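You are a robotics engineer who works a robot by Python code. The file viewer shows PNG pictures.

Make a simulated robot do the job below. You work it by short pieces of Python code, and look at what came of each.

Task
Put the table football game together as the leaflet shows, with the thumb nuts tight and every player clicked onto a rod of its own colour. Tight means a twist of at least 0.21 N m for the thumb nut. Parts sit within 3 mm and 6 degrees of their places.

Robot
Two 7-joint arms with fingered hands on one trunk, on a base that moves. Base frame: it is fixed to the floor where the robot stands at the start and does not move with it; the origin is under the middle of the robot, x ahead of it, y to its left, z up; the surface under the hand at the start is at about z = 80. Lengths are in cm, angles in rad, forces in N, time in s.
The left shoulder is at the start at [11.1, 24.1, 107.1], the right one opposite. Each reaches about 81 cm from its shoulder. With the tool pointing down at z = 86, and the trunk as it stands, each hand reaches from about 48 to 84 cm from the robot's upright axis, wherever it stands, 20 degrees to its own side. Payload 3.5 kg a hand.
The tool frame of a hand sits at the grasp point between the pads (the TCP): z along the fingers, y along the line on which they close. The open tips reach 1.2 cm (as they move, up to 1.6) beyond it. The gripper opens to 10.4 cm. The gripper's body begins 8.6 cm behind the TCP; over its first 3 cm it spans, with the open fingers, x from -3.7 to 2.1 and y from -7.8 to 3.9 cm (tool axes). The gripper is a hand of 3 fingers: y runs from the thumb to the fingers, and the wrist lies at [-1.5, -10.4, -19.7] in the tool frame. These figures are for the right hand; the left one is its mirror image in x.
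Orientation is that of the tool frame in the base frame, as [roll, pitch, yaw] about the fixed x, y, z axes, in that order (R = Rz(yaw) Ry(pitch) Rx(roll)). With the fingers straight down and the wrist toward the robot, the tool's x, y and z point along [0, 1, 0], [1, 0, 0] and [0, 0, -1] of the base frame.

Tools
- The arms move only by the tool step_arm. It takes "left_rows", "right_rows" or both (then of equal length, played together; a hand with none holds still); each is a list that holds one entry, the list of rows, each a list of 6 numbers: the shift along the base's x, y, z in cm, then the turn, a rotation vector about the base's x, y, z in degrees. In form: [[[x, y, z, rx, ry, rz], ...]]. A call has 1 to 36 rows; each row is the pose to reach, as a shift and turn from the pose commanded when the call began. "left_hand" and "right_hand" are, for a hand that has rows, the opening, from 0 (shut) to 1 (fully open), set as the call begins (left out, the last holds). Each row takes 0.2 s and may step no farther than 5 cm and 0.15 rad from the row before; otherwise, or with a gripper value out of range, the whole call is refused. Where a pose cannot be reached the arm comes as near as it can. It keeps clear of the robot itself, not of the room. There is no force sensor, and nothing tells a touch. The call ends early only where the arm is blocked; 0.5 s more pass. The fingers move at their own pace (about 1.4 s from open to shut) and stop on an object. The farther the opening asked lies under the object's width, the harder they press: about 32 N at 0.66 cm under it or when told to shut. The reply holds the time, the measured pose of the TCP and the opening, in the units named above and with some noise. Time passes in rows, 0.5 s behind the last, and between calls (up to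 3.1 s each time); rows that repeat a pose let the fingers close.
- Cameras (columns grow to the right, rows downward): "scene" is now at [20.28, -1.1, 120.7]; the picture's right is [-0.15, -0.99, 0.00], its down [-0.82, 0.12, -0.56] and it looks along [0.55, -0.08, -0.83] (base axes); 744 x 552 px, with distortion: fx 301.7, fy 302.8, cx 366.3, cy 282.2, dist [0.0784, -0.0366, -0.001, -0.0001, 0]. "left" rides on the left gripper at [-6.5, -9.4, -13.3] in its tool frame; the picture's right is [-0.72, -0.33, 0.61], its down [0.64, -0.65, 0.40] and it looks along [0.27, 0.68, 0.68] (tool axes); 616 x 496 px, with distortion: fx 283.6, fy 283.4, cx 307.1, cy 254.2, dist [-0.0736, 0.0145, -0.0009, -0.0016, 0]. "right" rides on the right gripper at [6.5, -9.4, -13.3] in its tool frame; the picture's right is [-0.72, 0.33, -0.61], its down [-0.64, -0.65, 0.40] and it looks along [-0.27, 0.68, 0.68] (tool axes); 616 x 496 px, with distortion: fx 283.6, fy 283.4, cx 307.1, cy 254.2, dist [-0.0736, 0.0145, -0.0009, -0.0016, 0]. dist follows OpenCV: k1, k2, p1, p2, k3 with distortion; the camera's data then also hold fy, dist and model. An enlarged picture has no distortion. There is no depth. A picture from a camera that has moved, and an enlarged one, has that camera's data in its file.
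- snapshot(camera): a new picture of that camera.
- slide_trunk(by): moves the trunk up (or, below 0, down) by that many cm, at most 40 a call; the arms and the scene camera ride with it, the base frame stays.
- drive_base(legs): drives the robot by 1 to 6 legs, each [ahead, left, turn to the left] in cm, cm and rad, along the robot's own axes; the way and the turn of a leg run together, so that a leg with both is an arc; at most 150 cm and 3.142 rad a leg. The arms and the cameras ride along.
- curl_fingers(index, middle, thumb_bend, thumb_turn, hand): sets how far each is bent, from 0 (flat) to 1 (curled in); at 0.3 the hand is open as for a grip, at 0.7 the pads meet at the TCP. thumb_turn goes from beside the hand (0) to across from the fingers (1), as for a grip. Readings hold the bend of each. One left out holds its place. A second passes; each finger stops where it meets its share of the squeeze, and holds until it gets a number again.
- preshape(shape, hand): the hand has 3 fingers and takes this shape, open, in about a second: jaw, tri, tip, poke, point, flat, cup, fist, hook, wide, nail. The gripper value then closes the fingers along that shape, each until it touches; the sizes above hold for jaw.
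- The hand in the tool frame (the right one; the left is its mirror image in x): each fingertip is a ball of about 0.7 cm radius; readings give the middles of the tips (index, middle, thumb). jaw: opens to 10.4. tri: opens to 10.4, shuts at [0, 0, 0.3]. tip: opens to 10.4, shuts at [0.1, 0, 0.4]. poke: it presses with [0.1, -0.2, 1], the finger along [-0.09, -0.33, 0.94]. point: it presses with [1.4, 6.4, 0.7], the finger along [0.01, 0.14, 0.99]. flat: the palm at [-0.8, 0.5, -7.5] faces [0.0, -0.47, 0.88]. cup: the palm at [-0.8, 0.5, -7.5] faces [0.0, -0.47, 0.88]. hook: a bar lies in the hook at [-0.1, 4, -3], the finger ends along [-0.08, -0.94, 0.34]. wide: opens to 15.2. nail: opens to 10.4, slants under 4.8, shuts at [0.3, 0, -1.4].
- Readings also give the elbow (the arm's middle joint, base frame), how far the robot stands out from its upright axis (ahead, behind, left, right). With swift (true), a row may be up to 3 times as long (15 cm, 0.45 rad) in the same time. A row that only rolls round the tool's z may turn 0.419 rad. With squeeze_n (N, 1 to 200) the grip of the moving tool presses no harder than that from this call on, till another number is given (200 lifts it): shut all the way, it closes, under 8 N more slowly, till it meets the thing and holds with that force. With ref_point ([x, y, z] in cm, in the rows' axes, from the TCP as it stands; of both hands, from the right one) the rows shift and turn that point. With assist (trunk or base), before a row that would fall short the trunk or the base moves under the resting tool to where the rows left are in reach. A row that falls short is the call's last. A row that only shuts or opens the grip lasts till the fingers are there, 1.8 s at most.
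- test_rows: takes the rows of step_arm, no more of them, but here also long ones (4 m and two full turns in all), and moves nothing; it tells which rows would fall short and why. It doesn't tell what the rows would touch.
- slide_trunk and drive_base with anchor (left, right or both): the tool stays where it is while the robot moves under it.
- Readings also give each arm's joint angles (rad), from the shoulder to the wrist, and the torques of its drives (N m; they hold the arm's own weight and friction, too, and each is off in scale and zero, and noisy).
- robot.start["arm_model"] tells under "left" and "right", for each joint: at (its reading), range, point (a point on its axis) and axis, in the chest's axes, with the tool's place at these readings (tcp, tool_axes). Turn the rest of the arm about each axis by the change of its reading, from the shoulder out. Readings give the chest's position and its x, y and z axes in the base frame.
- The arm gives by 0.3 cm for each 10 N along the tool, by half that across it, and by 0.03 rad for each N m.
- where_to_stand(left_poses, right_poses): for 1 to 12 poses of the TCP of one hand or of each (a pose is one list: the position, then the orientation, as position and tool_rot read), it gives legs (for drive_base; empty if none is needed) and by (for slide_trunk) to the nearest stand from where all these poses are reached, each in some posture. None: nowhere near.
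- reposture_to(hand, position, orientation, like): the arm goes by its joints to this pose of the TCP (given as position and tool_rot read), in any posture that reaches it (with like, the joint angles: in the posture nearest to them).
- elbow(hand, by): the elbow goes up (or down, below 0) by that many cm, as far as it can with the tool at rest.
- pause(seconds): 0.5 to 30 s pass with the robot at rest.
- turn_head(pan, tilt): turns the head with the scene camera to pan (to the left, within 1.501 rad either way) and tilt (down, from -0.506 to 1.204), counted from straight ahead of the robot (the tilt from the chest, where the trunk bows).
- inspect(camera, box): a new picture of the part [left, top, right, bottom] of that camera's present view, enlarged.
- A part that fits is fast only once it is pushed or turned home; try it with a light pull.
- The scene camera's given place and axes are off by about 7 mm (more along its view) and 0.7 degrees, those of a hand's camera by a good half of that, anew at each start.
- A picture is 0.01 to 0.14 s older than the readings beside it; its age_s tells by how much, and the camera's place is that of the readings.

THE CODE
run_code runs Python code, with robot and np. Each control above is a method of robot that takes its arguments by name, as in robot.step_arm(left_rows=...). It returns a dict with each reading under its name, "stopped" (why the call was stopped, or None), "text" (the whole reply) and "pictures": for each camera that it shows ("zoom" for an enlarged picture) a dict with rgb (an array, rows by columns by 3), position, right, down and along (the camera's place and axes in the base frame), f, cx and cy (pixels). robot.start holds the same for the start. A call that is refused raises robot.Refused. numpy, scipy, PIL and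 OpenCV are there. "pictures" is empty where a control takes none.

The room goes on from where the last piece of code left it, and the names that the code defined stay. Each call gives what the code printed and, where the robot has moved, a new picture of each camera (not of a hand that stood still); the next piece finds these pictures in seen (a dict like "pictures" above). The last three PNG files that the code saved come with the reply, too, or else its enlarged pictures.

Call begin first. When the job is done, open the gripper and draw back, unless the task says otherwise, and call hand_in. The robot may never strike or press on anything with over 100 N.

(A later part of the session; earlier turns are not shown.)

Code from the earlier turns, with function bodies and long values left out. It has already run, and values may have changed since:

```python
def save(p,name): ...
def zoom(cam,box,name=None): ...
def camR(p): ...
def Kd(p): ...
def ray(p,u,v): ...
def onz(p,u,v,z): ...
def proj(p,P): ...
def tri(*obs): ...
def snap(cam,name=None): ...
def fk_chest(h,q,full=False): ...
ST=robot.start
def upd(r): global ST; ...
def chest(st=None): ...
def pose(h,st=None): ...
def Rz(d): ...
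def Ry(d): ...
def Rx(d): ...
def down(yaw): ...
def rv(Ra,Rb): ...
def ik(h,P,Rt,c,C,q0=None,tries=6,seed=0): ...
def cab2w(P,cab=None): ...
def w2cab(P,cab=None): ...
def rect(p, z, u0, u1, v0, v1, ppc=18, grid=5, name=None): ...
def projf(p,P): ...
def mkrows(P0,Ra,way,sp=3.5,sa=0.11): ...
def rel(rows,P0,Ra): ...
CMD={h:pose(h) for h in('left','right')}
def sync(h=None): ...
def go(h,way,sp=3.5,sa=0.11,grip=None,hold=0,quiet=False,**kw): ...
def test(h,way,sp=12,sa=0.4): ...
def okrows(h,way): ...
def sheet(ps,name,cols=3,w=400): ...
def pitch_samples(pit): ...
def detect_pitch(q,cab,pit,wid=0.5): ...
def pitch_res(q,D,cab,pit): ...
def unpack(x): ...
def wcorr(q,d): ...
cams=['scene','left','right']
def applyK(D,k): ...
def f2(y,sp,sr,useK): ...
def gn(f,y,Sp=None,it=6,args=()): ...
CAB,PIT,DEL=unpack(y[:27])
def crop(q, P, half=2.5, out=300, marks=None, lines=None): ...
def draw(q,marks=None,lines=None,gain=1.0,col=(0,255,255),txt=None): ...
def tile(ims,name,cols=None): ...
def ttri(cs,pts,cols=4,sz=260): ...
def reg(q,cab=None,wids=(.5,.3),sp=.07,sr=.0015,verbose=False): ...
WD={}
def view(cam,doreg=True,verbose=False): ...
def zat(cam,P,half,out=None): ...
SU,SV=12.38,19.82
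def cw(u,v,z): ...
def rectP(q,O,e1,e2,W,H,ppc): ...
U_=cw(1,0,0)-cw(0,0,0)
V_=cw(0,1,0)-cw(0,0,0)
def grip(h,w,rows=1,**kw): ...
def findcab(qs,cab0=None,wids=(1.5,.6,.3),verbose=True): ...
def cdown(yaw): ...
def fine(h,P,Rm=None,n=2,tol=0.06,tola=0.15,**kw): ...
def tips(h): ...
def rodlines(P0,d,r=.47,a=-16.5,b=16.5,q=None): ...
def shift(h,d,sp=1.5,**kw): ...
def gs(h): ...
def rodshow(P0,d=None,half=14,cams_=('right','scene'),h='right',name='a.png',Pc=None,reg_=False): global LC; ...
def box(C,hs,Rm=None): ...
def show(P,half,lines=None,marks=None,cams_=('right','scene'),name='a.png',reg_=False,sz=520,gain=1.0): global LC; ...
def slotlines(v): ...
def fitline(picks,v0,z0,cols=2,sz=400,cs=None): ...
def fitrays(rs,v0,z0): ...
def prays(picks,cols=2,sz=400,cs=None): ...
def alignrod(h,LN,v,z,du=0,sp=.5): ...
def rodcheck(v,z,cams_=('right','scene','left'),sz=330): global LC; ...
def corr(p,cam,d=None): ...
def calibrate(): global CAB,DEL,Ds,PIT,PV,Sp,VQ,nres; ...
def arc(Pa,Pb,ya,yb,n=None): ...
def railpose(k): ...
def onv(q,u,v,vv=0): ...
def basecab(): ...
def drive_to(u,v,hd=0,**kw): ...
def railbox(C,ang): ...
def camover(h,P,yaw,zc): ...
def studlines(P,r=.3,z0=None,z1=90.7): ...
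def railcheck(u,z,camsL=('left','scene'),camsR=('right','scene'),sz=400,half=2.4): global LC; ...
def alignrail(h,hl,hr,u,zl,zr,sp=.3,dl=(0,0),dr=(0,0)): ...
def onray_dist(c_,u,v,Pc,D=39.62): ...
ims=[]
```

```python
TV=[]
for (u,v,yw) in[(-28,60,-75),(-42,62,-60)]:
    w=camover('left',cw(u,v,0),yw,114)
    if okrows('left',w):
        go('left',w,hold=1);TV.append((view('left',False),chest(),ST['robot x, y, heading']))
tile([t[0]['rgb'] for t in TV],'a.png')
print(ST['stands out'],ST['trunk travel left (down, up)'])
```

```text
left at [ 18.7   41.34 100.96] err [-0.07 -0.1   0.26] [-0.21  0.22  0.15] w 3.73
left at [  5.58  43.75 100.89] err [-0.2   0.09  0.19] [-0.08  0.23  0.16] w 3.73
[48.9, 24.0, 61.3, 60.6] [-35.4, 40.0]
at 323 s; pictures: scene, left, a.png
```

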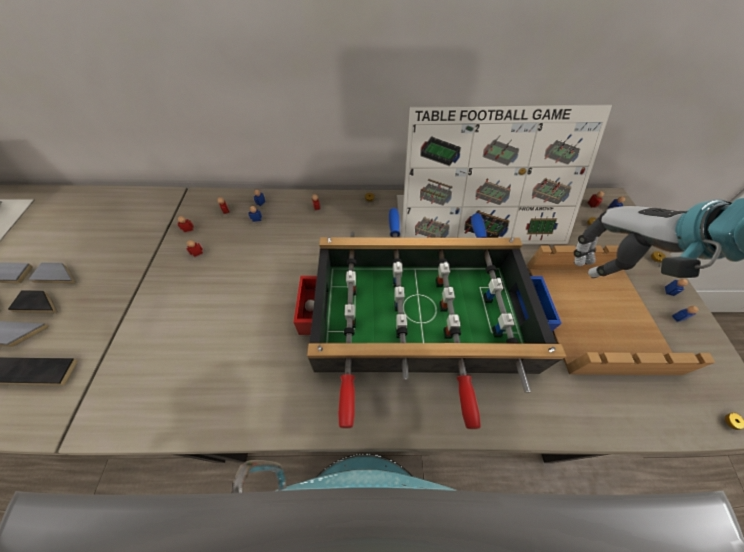

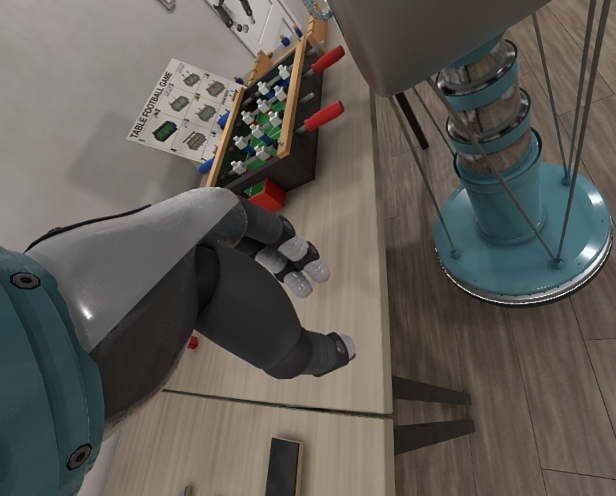

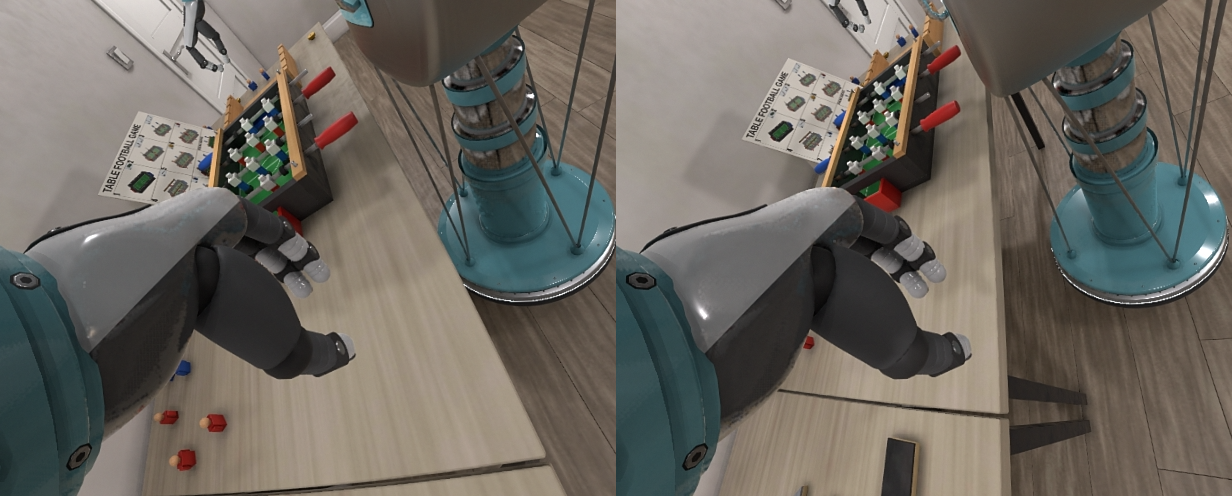

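```python
for (q,_,_),pts in zip(TV,[[(338,3),(349,26),(357,48),(372,66),(395,80),(425,85)],[(327,8),(345,47),(368,83),(385,96)]]):
    for p in pts:print(onv(q,*p,4),onv(q,*p,12),onv(q,*p,22))
    print()
print(w2cab(onz(TV[1][0],470,400,0)),w2cab(onz(TV[1][0],425,147,0)))
go('left',[(cw(-15,50,104),cdown(-60)),(cw(2,44,108),cdown(-20))])
qs=view('scene')
NUT={k:w2cab(onz(qs,*p,80.6)) for k,p in dict(N1=(369,196),N2=(594,221),N3=(659,256),N4=(737,420)).items()};print(NUT)
PL={k:w2cab(onz(qs,*p,81.5)) for k,p in dict(R1=(316,204),R2=(224,208),R3=(185,226),R4=(195,250),R5=(596,201),B1=(260,200),B2=(255,216),B3=(616,206),B4=(675,289),B5=(683,315)).items()};print(PL)
tile([draw(zat('scene',cab2w(P),3.5,220),txt=k) for k,P in list(PL.items())+list(NUT.items())],'a.png',5)
```

```text
[-31.24   4.    98.96] [-30.77  12.   101.22] [-30.2   22.   104.04]
[-30.97   4.    95.18] [-30.55  12.    97.98] [-30.02  22.   101.48]
[-30.35   4.    91.45] [-30.02  12.    94.79] [-29.6   22.    98.95]
[-31.06   4.    87.07] [-30.62  12.    91.03] [-30.07  22.    95.98]
[-33.45   4.    81.88] [-32.68  12.    86.58] [-31.7   22.    92.45]
[-37.96   3.99  76.97] [-36.54  12.    82.37] [-34.76  22.    89.12]

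[-27.95   4.01  98.19] [-29.87  12.01 100.45] [-32.26  22.01 103.27]
[-27.14   4.01  91.07] [-29.17  12.01  94.31] [-31.7   22.01  98.35]
[-27.37   4.01  82.39] [-29.36  12.01  86.81] [-31.85  22.01  92.34]
[-29.02   4.01  77.79] [-30.78  12.01  82.84] [-32.99  22.01  89.16]

[-22.05  60.11   0.  ] [-20.37 -58.96   0.  ]
left at [ 41.23  36.91 108.04] err [-0.02  0.13  0.04] [-0.42 -0.08 -0.02] w 3.73
{'N1': array([37.62, 10.71, 80.6 ]), 'N2': array([ 27.22, -49.  ,  80.6 ]), 'N3': array([ 15.34, -59.54,  80.6 ]), 'N4': array([-21.86, -54.47,  80.6 ])}
{'R1': array([33.09, 25.57, 81.5 ]), 'R2': array([30.96, 50.21, 81.5 ]), 'R3': array([24.09, 58.27, 81.5 ]), 'R4': array([16.15, 53.38, 81.5 ]), 'R5': array([ 33.92, -51.67,  81.5 ]), 'B1': array([34.38, 41.24, 81.5 ]), 'B2': array([28.11, 41.4 , 81.5 ]), 'B3': array([ 31.88, -56.11,  81.5 ]), 'B4': array([  5.26, -57.05,  81.5 ]), 'B5': array([ -1.23, -55.13,  81.5 ])}
at 327 s; pictures: scene, left, a.png
```

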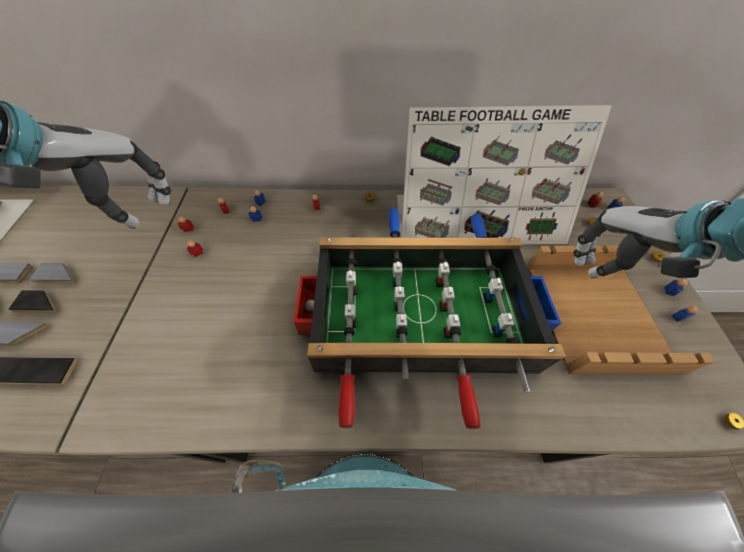

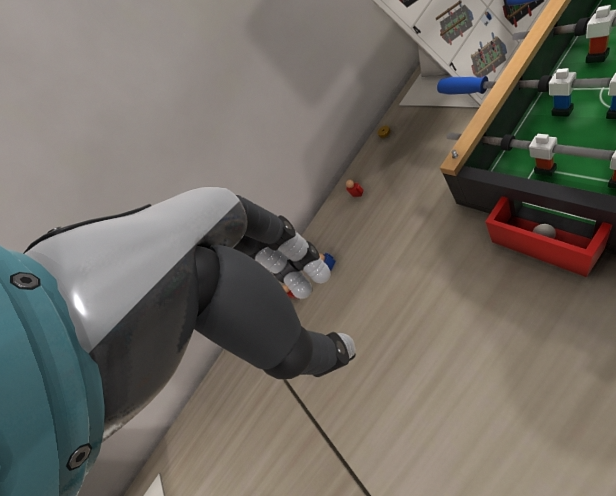

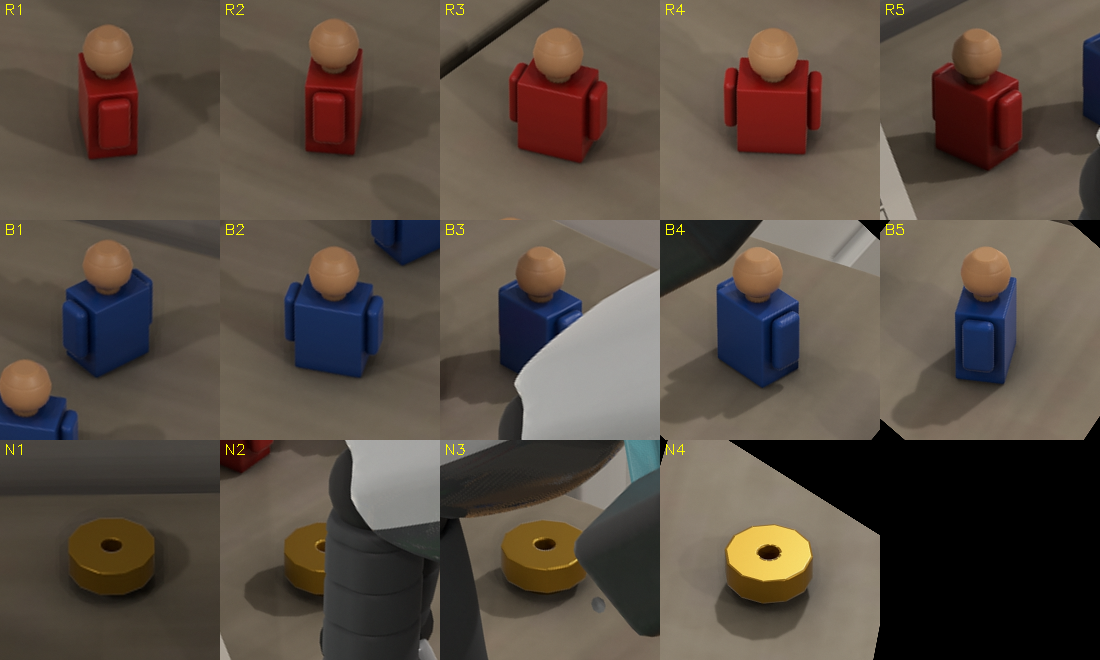

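```python
go('right',(cw(-4,-22,106),cdown(30)))
drive_to(-47,-16)
upd(robot.turn_head(pan=-0.25,tilt=0.98))
OC={k:[] for k in list(NUT)+list(PL)}
def collect(cam,keys,half=3.0,sz=200):
    q=view(cam,verbose=False)
    for k in keys:
        G=cab2w(NUT[k] if k in NUT else PL[k]+[0,0,.6]);uv=projf(q,G)[0];H,W=q['rgb'].shape[:2]
        OC[k].append(zat(cam,G,half,sz) if (12<uv[0]<W-12 and 12<uv[1]<H-12) else None)
keys=['N2','N3','N4']
for P,yw in[(cw(-14,-60,101),60),(cw(14,-56,103),0),(cw(8,-48,103),-60)]:
    if okrows('right',(P,cdown(yw))):
        go('right',(P,cdown(yw)),hold=1);collect('right',keys+['R5','B3','B4','B5'])
go('right',(cw(-10,-62,110),cdown(40)));collect('scene',keys+['R5','B3','B4','B5'])
def sheetOC(keys,name,sz=200):
    n=len(OC[keys[0]]);tile([draw(c_,txt=k) if c_ is not None else np.zeros((sz,sz,3),np.uint8) for k in keys for c_ in OC[k]],name,n);return [c_ for k in keys for c_ in OC[k]],n
csN,n=sheetOC(keys,'a.png')
print(w2cab(onz(WD['scene'][1],600,250,0)))
```

```text
right at [ 47.14 -29.1  106.16] err [0.   0.13 0.16] [ 0.02 -0.03  0.  ] w 1.07
base None (array([-47.05, -16.31]), np.float64(-0.49294063902994084)) chest [-44.04 -16.32 125.96]
right at [ 44.09 -68.49 101.09] err [ 0.   -0.08  0.09] [ 0.23 -0.14 -0.09] w 1.07
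right at [ 70.68 -59.45 103.03] err [-0.24  0.02  0.03] [ 0.11  0.35 -0.02] w 1.07
right at [ 63.43 -52.84 103.12] err [-0.16 -0.17  0.12] [-0.12 -0.18 -0.01] w 1.07
right at [ 48.53 -69.58 110.06] err [0.15 0.08 0.06] [ 0.03 -0.1   0.31] w 1.07
[  44.56 -181.06    0.  ]
at 342 s; pictures: scene, right, left, a.png
```

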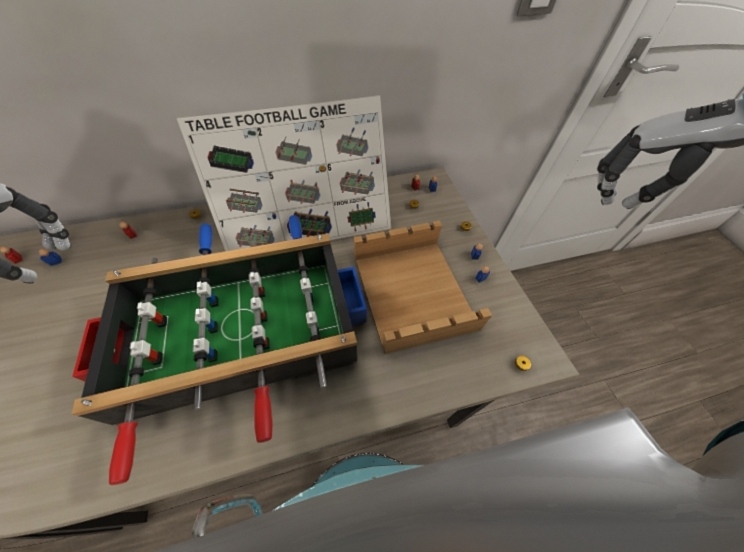

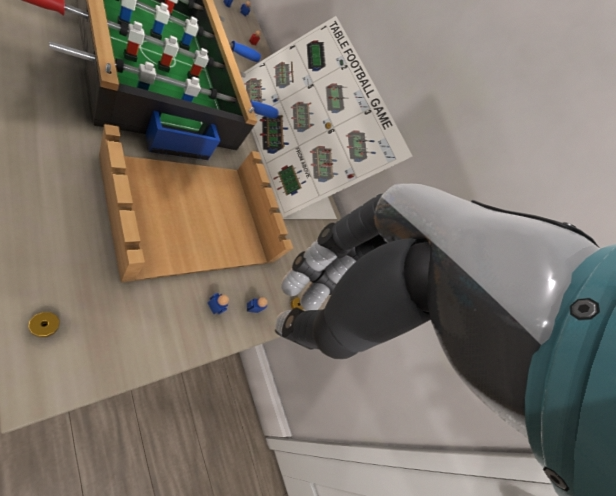

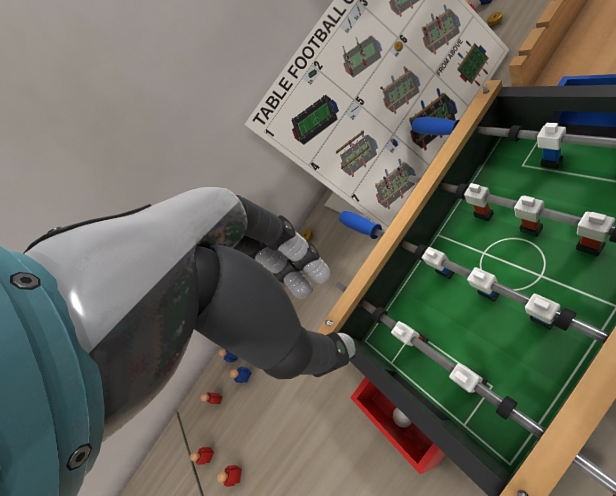

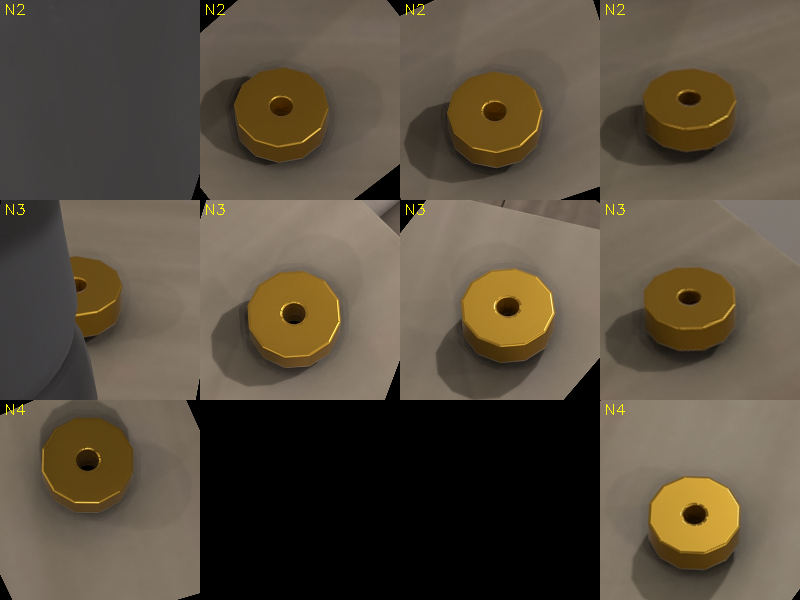

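```python
for k,pts in dict(N2=[(281,105.5),(494,110),(689.5,97.5)],N3=[(294,313),(508,306),(689.5,296.5)],N4=[(87.5,459.5),(695,514)]).items():
    NUT[k],e=ttri(csN,pts,4,200);print(k,NUT[k],e)
def circ(P,r,z):
    t=np.linspace(0,2*np.pi,25);return np.c_[P[0]+r*np.cos(t),P[1]+r*np.sin(t),np.full(25,z)]
grip('right',4.2)
Pn=cab2w(NUT['N4']);Rn=cdown(90)
go('right',[(np.r_[Pn[:2],95],Rn),(np.r_[Pn[:2],86],Rn)],sp=2.5)
show(np.r_[Pn[:2],81],3,[circ(Pn,1.38,Pn[2]),circ(Pn,1.38,80),circ(Pn,.32,Pn[2])],tips('right'))
print(ST['text'][-700:-300])
```

```text
N2 [ 26.65 -48.43  81.27] [0.08, 0.01, 0.07]
N3 [ 14.89 -58.86  81.44] [0.05, 0.01, 0.06]
N4 [-22.03 -53.45  81.41] [0.04, 0.04]
right at [ 35.05 -63.38  86.07] err [0.04 0.02 0.07] [ 0.12 -0.15 -0.29] w 4.14
 0.003, -2.967]
right_gripper_width: 4.14
right_shape: tri
right_bend: [0.54, 0.54, 0.55, 1.0]
right_fingertips: [[0.91, 2.78, 0.32], [-0.87, 2.77, 0.43], [0.06, -2.89, 0.37]]
right_joint angles: [0.663, 1.578, -1.325, 1.922, 2.155, -0.775, -1.744]
right_joint torques: [3.67, 8.32, 3.93, 1.18, 0.32, -0.09, 0.15]
right_elbow: [20.03, -83.44, 124.18]
right joints allow a turn about the tool's z of:
at 346 s; pictures: scene, right, a.png
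```

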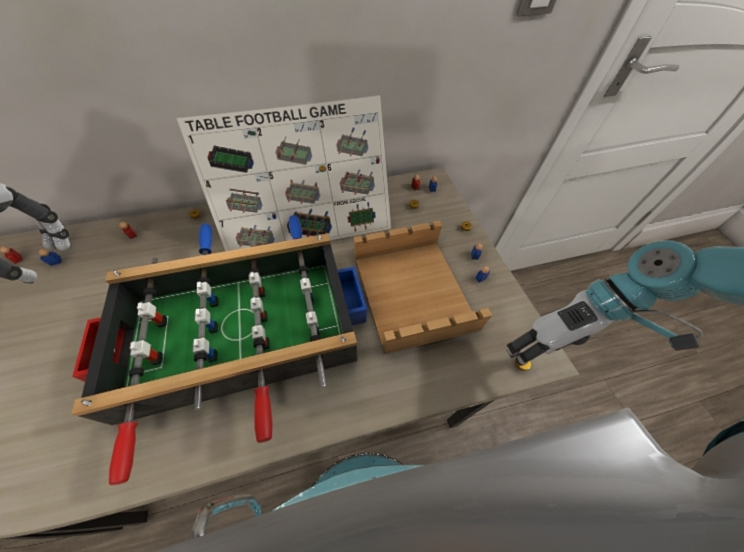

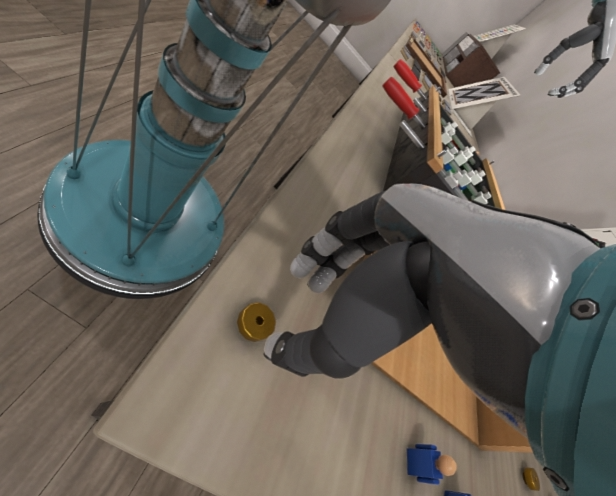

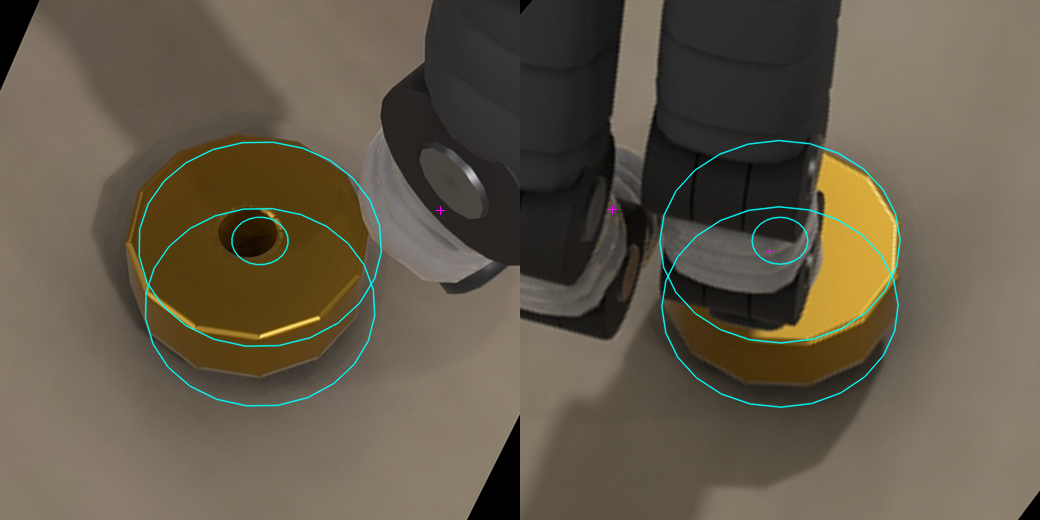

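```python
Pn=Pn+(-.06*U_+.15*V_)
go('right',(np.r_[Pn[:2],81.22],Rn),sp=1.0);gs('right')
grip('right',0,squeeze_n=12);gs('right')
shift('right',[0,0,3.0],sp=.8);gs('right')
def nutlines(h,c=(0,0),zt=-.2):
    P,Rm=pose(h);t=np.linspace(0,2*np.pi,25)
    return [np.c_[c[0]+r*np.cos(t),c[1]+r*np.sin(t),np.full(25,z)]@Rm.T+P for r,z in[(1.38,zt),(1.38,zt+1),(.33,zt)]]
show(pose('right')[0],3,nutlines('right'),tips('right'))
```

```text
right at [ 34.98 -63.35  81.15] err [ 0.05 -0.09 -0.07] [ 0.12 -0.15 -0.29] w 4.14
right w 4.14 tips [[0.91, 2.78, 0.32], [-0.87, 2.77, 0.43], [0.06, -2.89, 0.37]] tq [4.04, 9.61, 3.59, 1.62, 0.34, -0.15, 0.09]
right w 1.97 tips [[0.9, 1.56, 0.4], [-0.89, 1.5, 0.4], [-0.02, -1.87, 0.34]] tq [4.98, 8.95, 3.85, 1.59, 0.39, -0.21, 0.07]
right at [ 34.78 -63.28  84.35] err [-0.15 -0.02  0.13] [ 0.01 -0.23 -0.29] w 1.9
right w 1.9 tips [[0.9, 1.56, 0.4], [-0.89, 1.52, 0.31], [-0.02, -1.87, 0.34]] tq [4.42, 8.73, 3.95, 1.29, 0.52, -0.28, 0.06]
at 351 s; pictures: scene, right, a.png
```

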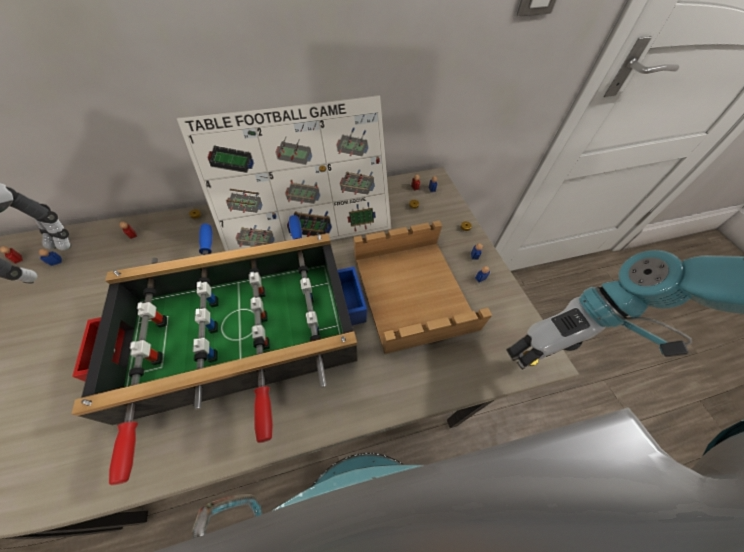

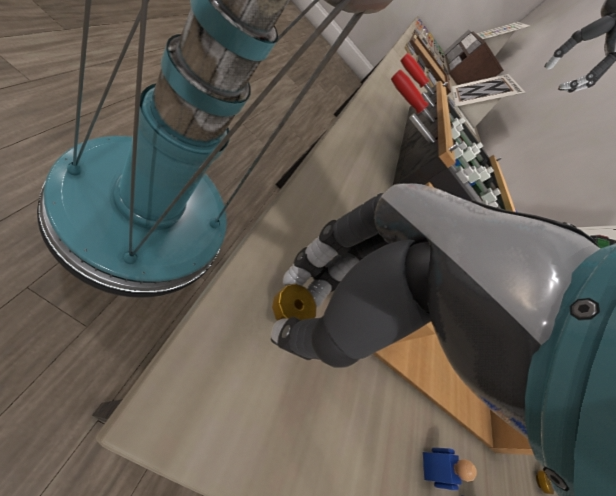

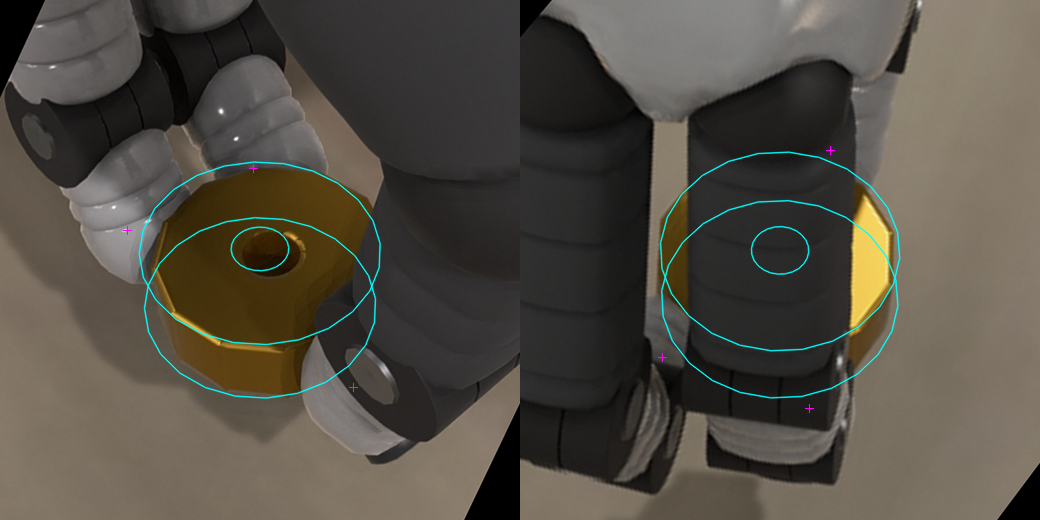

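```python
def intool(h,c_,u,v,zt):
    P,Rm=pose(h);o,w=ray(c_,u,v);o=Rm.T@(o-P);w=Rm.T@w;return o+w*(zt-o[2])/w[2]
NT=intool('right',LC[0],274,253,-.2);print(NT)
shift('right',[0,0,13],sp=3)
go('left',(cw(-8,14,102),cdown(-62)))
Ps=cw(-SU,-SV,0)
go('right',(np.r_[Ps[:2],97],cdown(90)))
for yws in([120,150,180,210],[45,0,-45,-70,-90,-110,-130,-150]):
    t=test('right',[(np.r_[Ps[:2],92],cdown(90))]+[(np.r_[Ps[:2],92],cdown(y_)) for y_ in yws],sa=.9);print(yws,t[:330])
```

```text
[-0.1  -0.15 -0.2 ]
right at [ 34.94 -63.    97.32] err [0.01 0.26 0.1 ] [-0.   -0.18 -0.29] w 1.91
left at [ 36.66   5.5  101.86] err [-0.11  0.03 -0.14] [-0.18  0.08  0.16] w 3.73
right at [ 38.58 -28.5   97.05] err [0.08 0.09 0.05] [-0.09 -0.02 -0.34] w 1.9
[120, 150, 180, 210] every row is in reach
right fingertips at the last pose, as now bent (base frame): [[37.8, -30.2, 91.6], [36.8, -28.8, 91.6], [39.9, -27.3, 91.7]]
[45, 0, -45, -70, -90, -110, -130, -150] every row is in reach
right fingertips at the last pose, as now bent (base frame): [[37.8, -30.2, 91.6], [36.8, -28.8, 91.6], [39.9, -27.3, 91.7]]
at 357 s; pictures: scene, right, left
```

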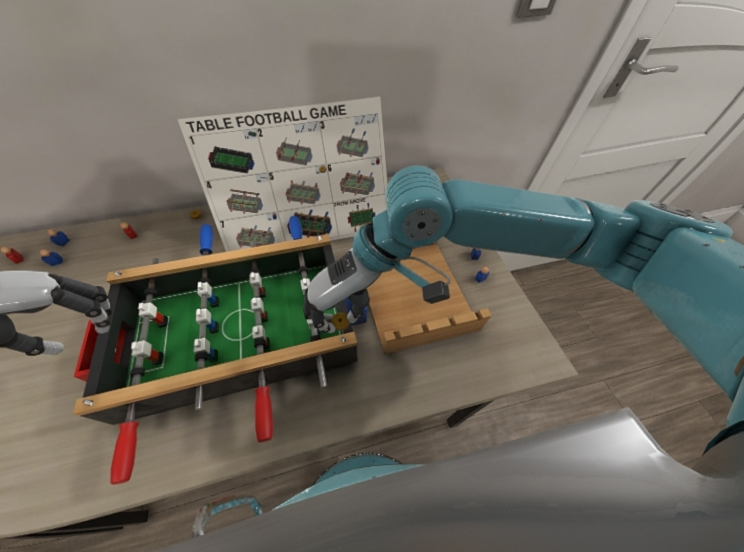

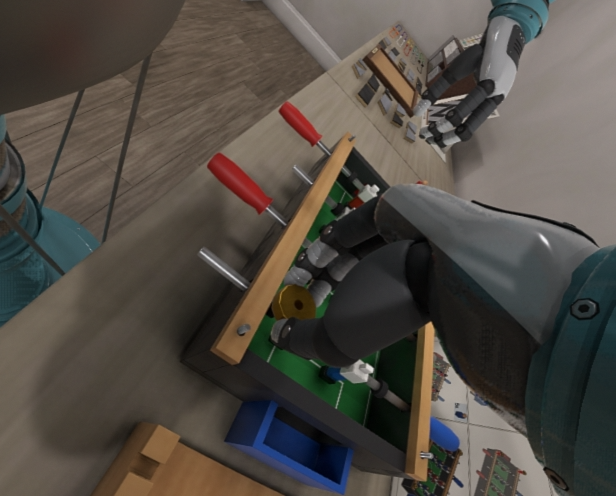

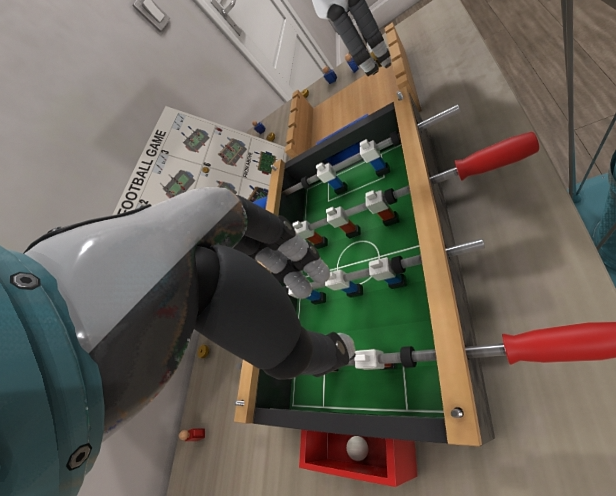

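```python
CAB2=findcab([corr(snap(c_),c_) for c_ in cams],wids=(.5,.3))
STUD={}
def studshow(su,sv,cams_=('right','scene','left'),sz=330):
    global LC
    LC=[];ims=[];P=cw(su*SU,sv*SV,90.3)
    for cam in cams_:
        view(cam,verbose=True);c_=zat(cam,P,1.6,sz);LC.append(c_);ims.append(draw(c_,None,studlines(P,.3,z0=89.45),txt=cam))
    return ims
ims=studshow(-1,-1);LS=LC
def nutpose(P,z,yaw,NT):
    Rm=cdown(yaw);return (np.r_[P[:2],z]-Rm@np.r_[NT[:2],0],Rm)
go('right',nutpose(Ps,92.3,90,NT),sp=1.2,hold=1)
def nutshow(P,zt,cams_=('right','scene','left'),sz=330,half=2.4):
    global LC
    LC=[];ims=[]
    for cam in cams_:
        view(cam);c_=zat(cam,np.r_[P[:2],zt-.8],half,sz);LC.append(c_);ims.append(draw(c_,None,[circ(P,.33,zt),circ(P,1.38,zt),circ(P,.3,90.7)],txt=cam,gain=1.2))
    return ims
tile(ims+nutshow(Ps,92.5),'a.png',3)
```

```text
cab 47.22 -6.99 10.32 n=306 rms 0.103
reg right 35 0.027 [-0.01  0.09 -0.  ] [ 0.07  0.04 -0.02]
reg scene 114 0.049 [ 0.04  0.01 -0.01] [-0.02 -0.01  0.05]
reg left 160 0.039 [-0.04  0.09 -0.03] [ 0.1   0.08 -0.06]
right at [ 38.37 -28.41  92.15] err [-0.01  0.04 -0.15] [ 0.21 -0.02 -0.29] w 1.83
at 358 s; pictures: scene, right, a.png
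```

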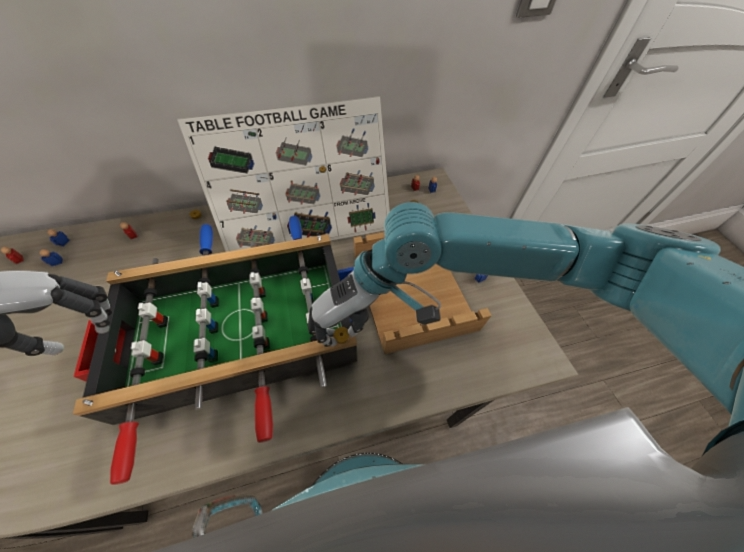

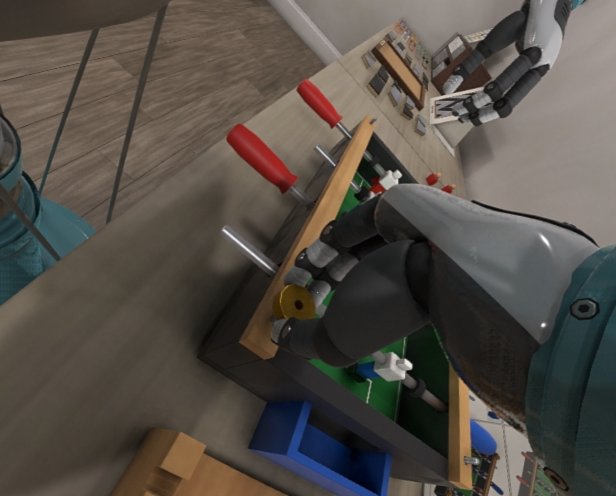

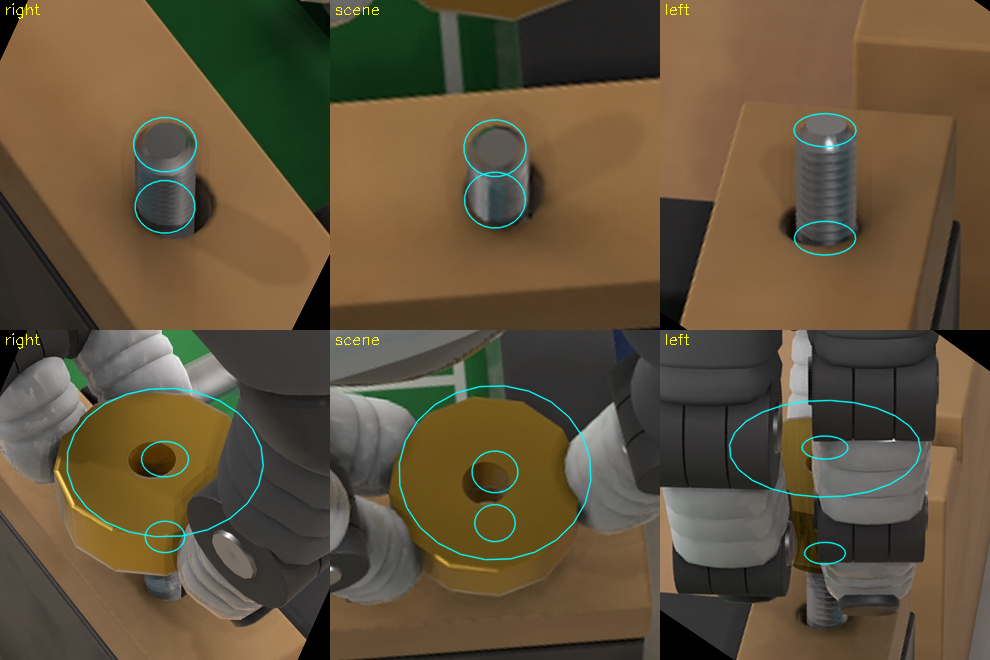

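```python
st,e=ttri(LS,[(167,140),(497,147),(826,124)],3,330);print('stud',st,e)
nh,e=ttri(LC,[(152,129),(485.5,152)],3,330);print('nut',nh,e)
d=st-nh;shift('right',d[0]*U_+d[1]*V_,sp=.2,hold=1)
tile(nutshow(cab2w(st),nh[2]),'a.png',3)
```

```text
stud [-12.38 -19.84  90.76] [0.03, 0.02, 0.01]
nut [-12.5  -19.68  92.43] [0.0, 0.0]
right at [ 38.41 -28.55  92.28] err [-0.11  0.03 -0.02] [ 0.21 -0.02 -0.29] w 1.84
at 359 s; pictures: scene, a.png
```

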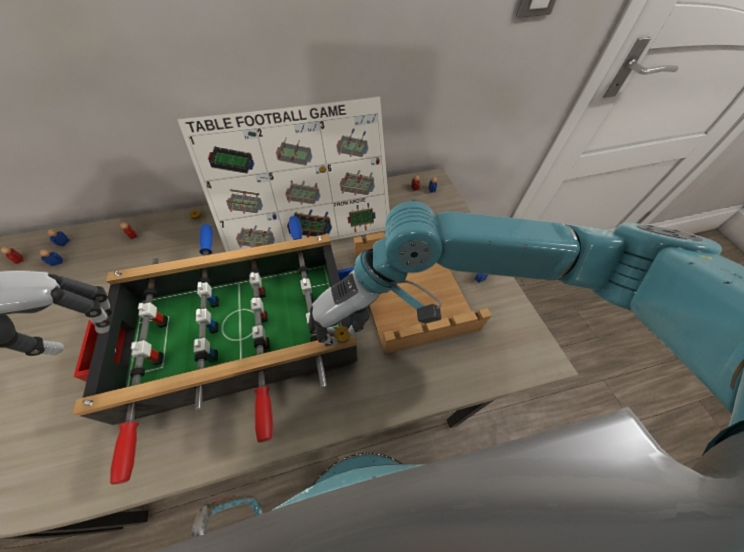

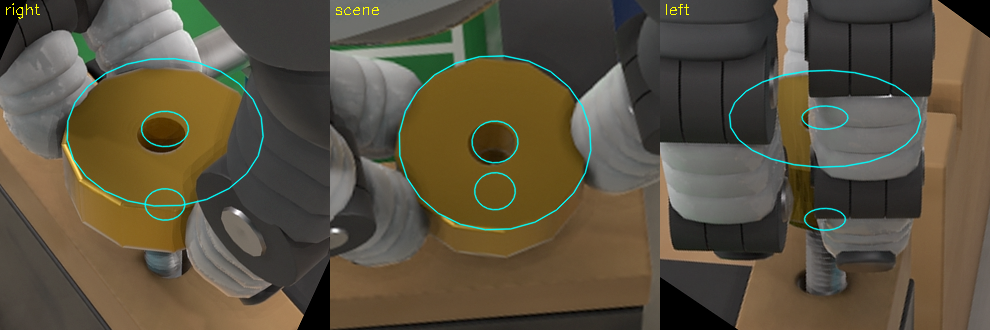

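```python
NT=intool('right',LC[0],162,135,-.13);print(NT)
def getyaw(h):
    Rm=CMD[h][1];y_=Rm[:,1];return np.degrees(np.arctan2(y_[1],y_[0])-CAB['th'])
def turn(h,deg,NT,dz=0,step=8.2,**kw):
    P0,Ra=CMD[h];C=P0+Ra@np.array(NT);n=int(np.ceil(abs(deg)/step))
    way=[(C+Rz(deg*i/n)@(P0-C)+[0,0,dz*i/n],Rz(deg*i/n)@Ra) for i in range(1,n+1)]
    return go(h,way,sa=.149,**kw)
shift('right',[0,0,.4]);ims=[];LL_=[]
for dg in(-90,-90,240):
    turn('right',dg,NT);ims+=nutshow(cab2w(st),92.8,sz=260);LL_+=LC
tile(ims,'a.png',3)
```

```text
[ 0.01 -0.13 -0.13]
right at [ 38.54 -28.5   92.76] err [0.02 0.08 0.06] [ 0.21 -0.02 -0.17] w 1.84
right at [ 38.69 -28.63  92.71] err [0.02 0.07 0.01] [ 0.14 -0.13 -0.31] w 1.86
right at [ 38.75 -28.92  92.69] err [ 0.2  -0.07 -0.01] [ 0.06  0.09 22.02] w 1.88
right at [ 38.52 -28.61  92.73] err [0.11 0.06 0.03] [ 0.24  0.06 22.1 ] w 1.83
at 372 s; pictures: scene, right, a.png
```

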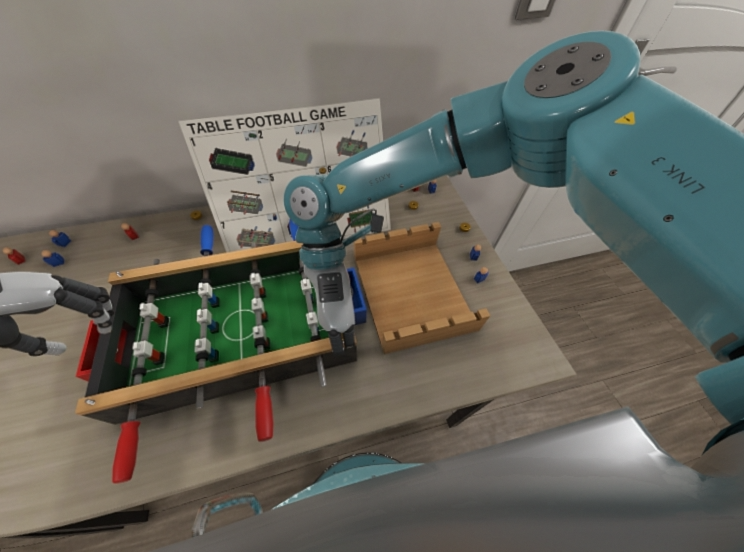

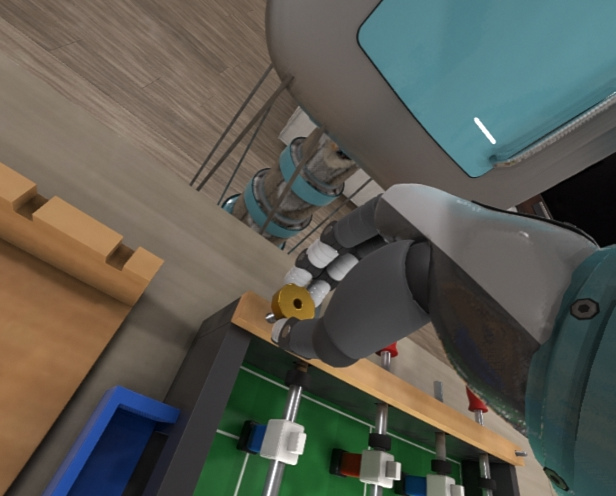

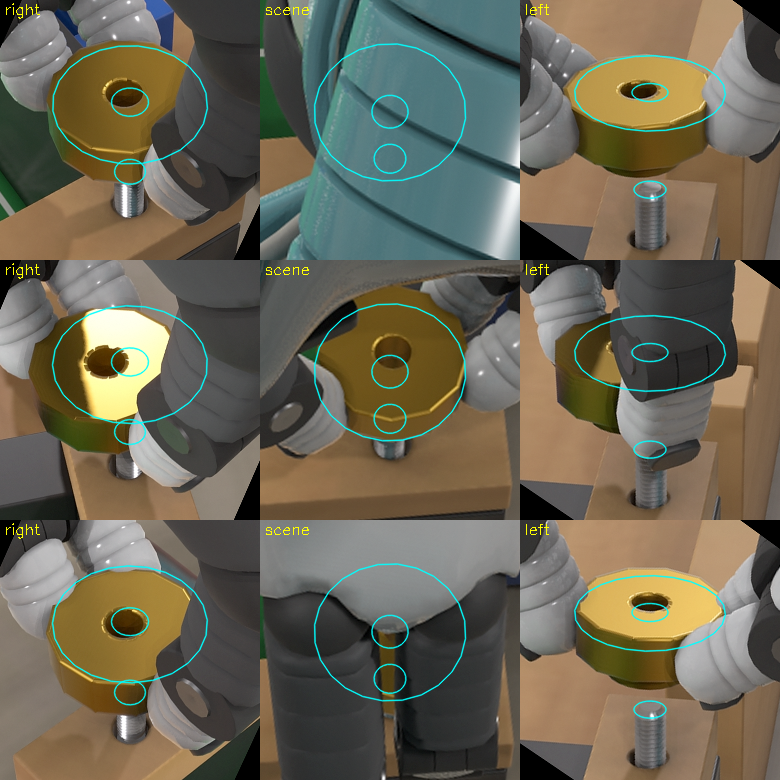

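```python
def go(h,way,sp=3.5,sa=0.11,grip=None,hold=0,quiet=False,**kw):
    if isinstance(way,tuple): way=[way]
    P0,Ra=CMD[h]
    way=[(P,(Rb if Rb is not None else Ra)) for P,Rb in way]
    rows=mkrows(P0,Ra,way,sp,sa); rows+= [rows[-1]]*hold
    while rows:
        P0,Ra=CMD[h]
        n=min(36,len(rows))
        for i in range(n):
            if np.linalg.norm(rv(rows[i][1],Ra))>2.95: n=i;break
        ch,rows=rows[:n],rows[n:]
        a={h+'_rows':rel(ch,P0,Ra)}
        if grip is not None:a[h+'_hand']=float(grip)
        r=upd(robot.step_arm(**a,**kw))
        CMD[h]=ch[-1]
        P,Rm=pose(h);pre=r['text'].split('time:')[0].strip()
        if pre: print('NOTE:',pre[:500])
        if r['stopped'] or np.linalg.norm(P-ch[-1][0])>1.2 or np.degrees(np.linalg.norm(rv(Rm,ch[-1][1])))>4:
            print('!!STOP',r['stopped'],P-ch[-1][0],np.degrees(rv(Rm,ch[-1][1])),r['text'][-300:]); sync(h); raise RuntimeError('move fell short')
    if not quiet: print(h,'at',w2cab(P),'err',P-CMD[h][0],np.degrees(rv(Rm,CMD[h][1])),'w',ST[h+'_gripper_width'])
    return r
CMD['right']=(CMD['right'][0],Rz(22.2)@CMD['right'][1]);print(getyaw('right'))
nh,e=ttri(LL_,[(126,622),(651,602)],3,260);print(nh,e)
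d=st-nh;shift('right',d[0]*U_+d[1]*V_+[0,0,92.25-nh[2]],sp=.2,hold=1);gs('right')
ims=nutshow(cab2w(st),92.25)
shift('right',[0,0,-.4],sp=.1,hold=1);gs('right')
ims+=nutshow(cab2w(st),92.0)
tile(ims,'a.png',3)
```

```text
-187.8
[-12.36 -19.97  92.92] [0.03, 0.03]
right at [-12.31 -19.71  91.92] err [ 0.18  0.08 -0.11] [ 0.23  0.1  -0.38] w 1.83
right w 1.83 tips [[0.9, 1.59, 0.36], [-0.79, 1.42, 0.42], [-0.02, -1.87, 0.34]] tq [13.7, -0.51, 4.64, -0.61, 0.43, 0.29, 0.03]
right at [-12.32 -19.74  91.67] err [0.18 0.04 0.04] [ 0.23  0.1  -0.27] w 1.93
right w 1.93 tips [[0.97, 1.57, 0.33], [-0.91, 1.38, 0.47], [-0.1, -1.8, 0.3]] tq [14.09, 0.13, 4.47, -1.31, -0.06, 0.12, 0.05]
at 374 s; pictures: scene, right, a.png
```

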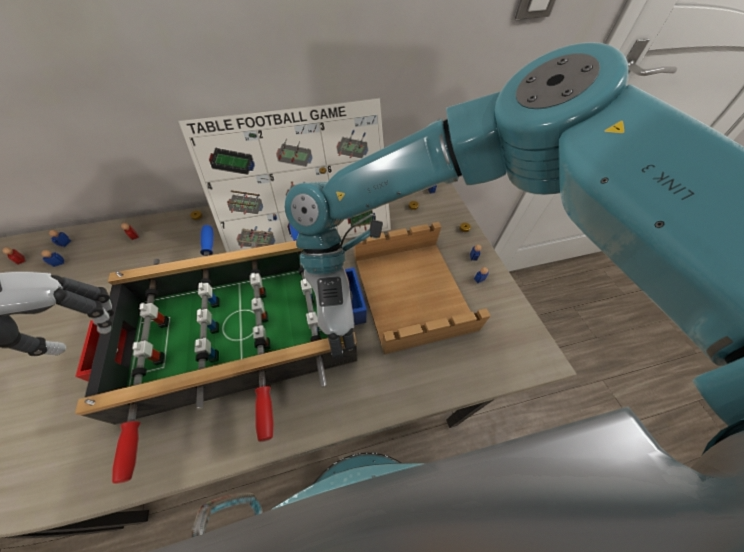

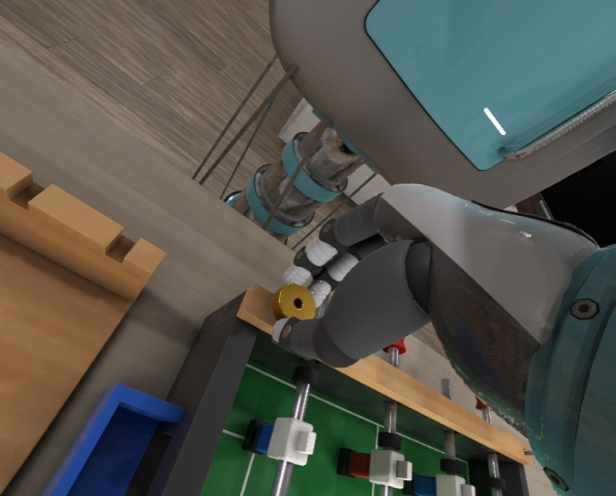

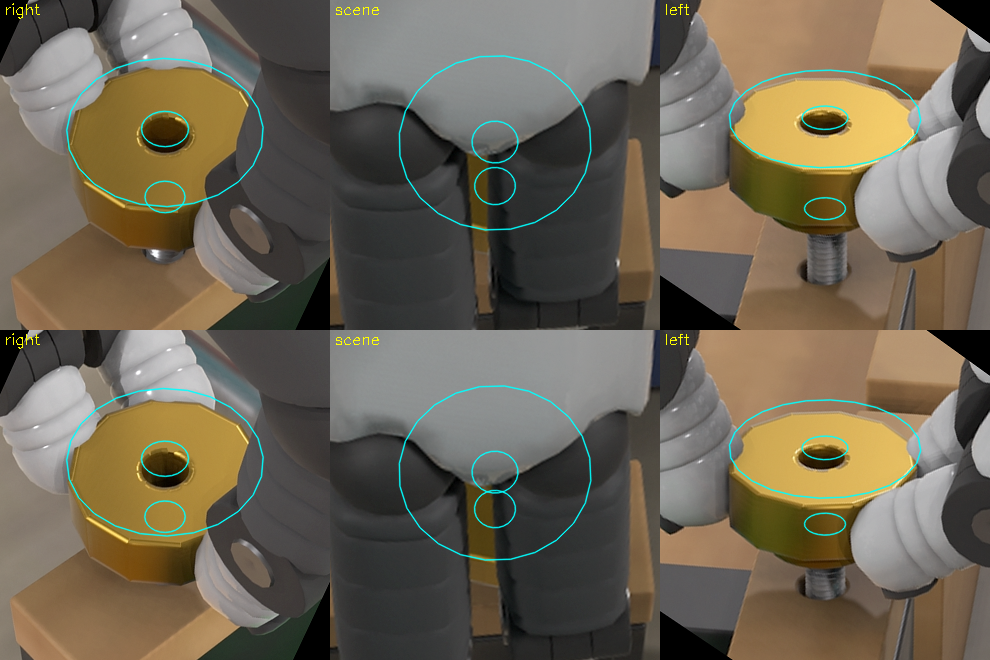

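```python
shift('right',[0,0,-.2],sp=.1,hold=1);gs('right')
ims=nutshow(cab2w(st),91.85,cams_=('right','left'))
turn('right',-90,NT,dz=-.03);gs('right')
ims+=nutshow(cab2w(st),91.85,cams_=('right','scene'))
turn('right',-90,NT,dz=-.03);gs('right')
ims+=nutshow(cab2w(st),91.85,cams_=('right','left'))
tile([ims[i] for i in(0,2,4,1,3,5)],'a.png',3)
```

```text
right at [-12.38 -19.71  91.58] err [0.11 0.06 0.15] [ 0.23  0.1  -0.27] w 1.98
right w 1.98 tips [[1.02, 1.59, 0.26], [-0.92, 1.38, 0.41], [-0.01, -1.83, 0.14]] tq [14.05, 0.16, 4.17, -1.31, -0.2, 0.16, 0.06]
right at [-12.1  -19.67  91.31] err [ 0.24  0.01 -0.09] [-0.2  -0.12  0.06] w 1.92
right w 1.92 tips [[0.88, 1.49, 0.26], [-0.87, 1.25, 0.3], [-0.05, -2.12, 0.3]] tq [12.77, 0.54, 4.85, -0.22, -0.05, -0.5, 0.15]
right at [-12.32 -20.09  91.31] err [-0.03 -0.3  -0.06] [-0.31  0.42 -0.02] w 1.84
right w 1.84 tips [[0.88, 1.43, 0.46], [-0.87, 1.25, 0.3], [-0.05, -2.12, 0.3]] tq [12.52, -1.58, 6.93, 0.23, -1.87, -0.17, 0.39]
at 381 s; pictures: scene, right, a.png
```

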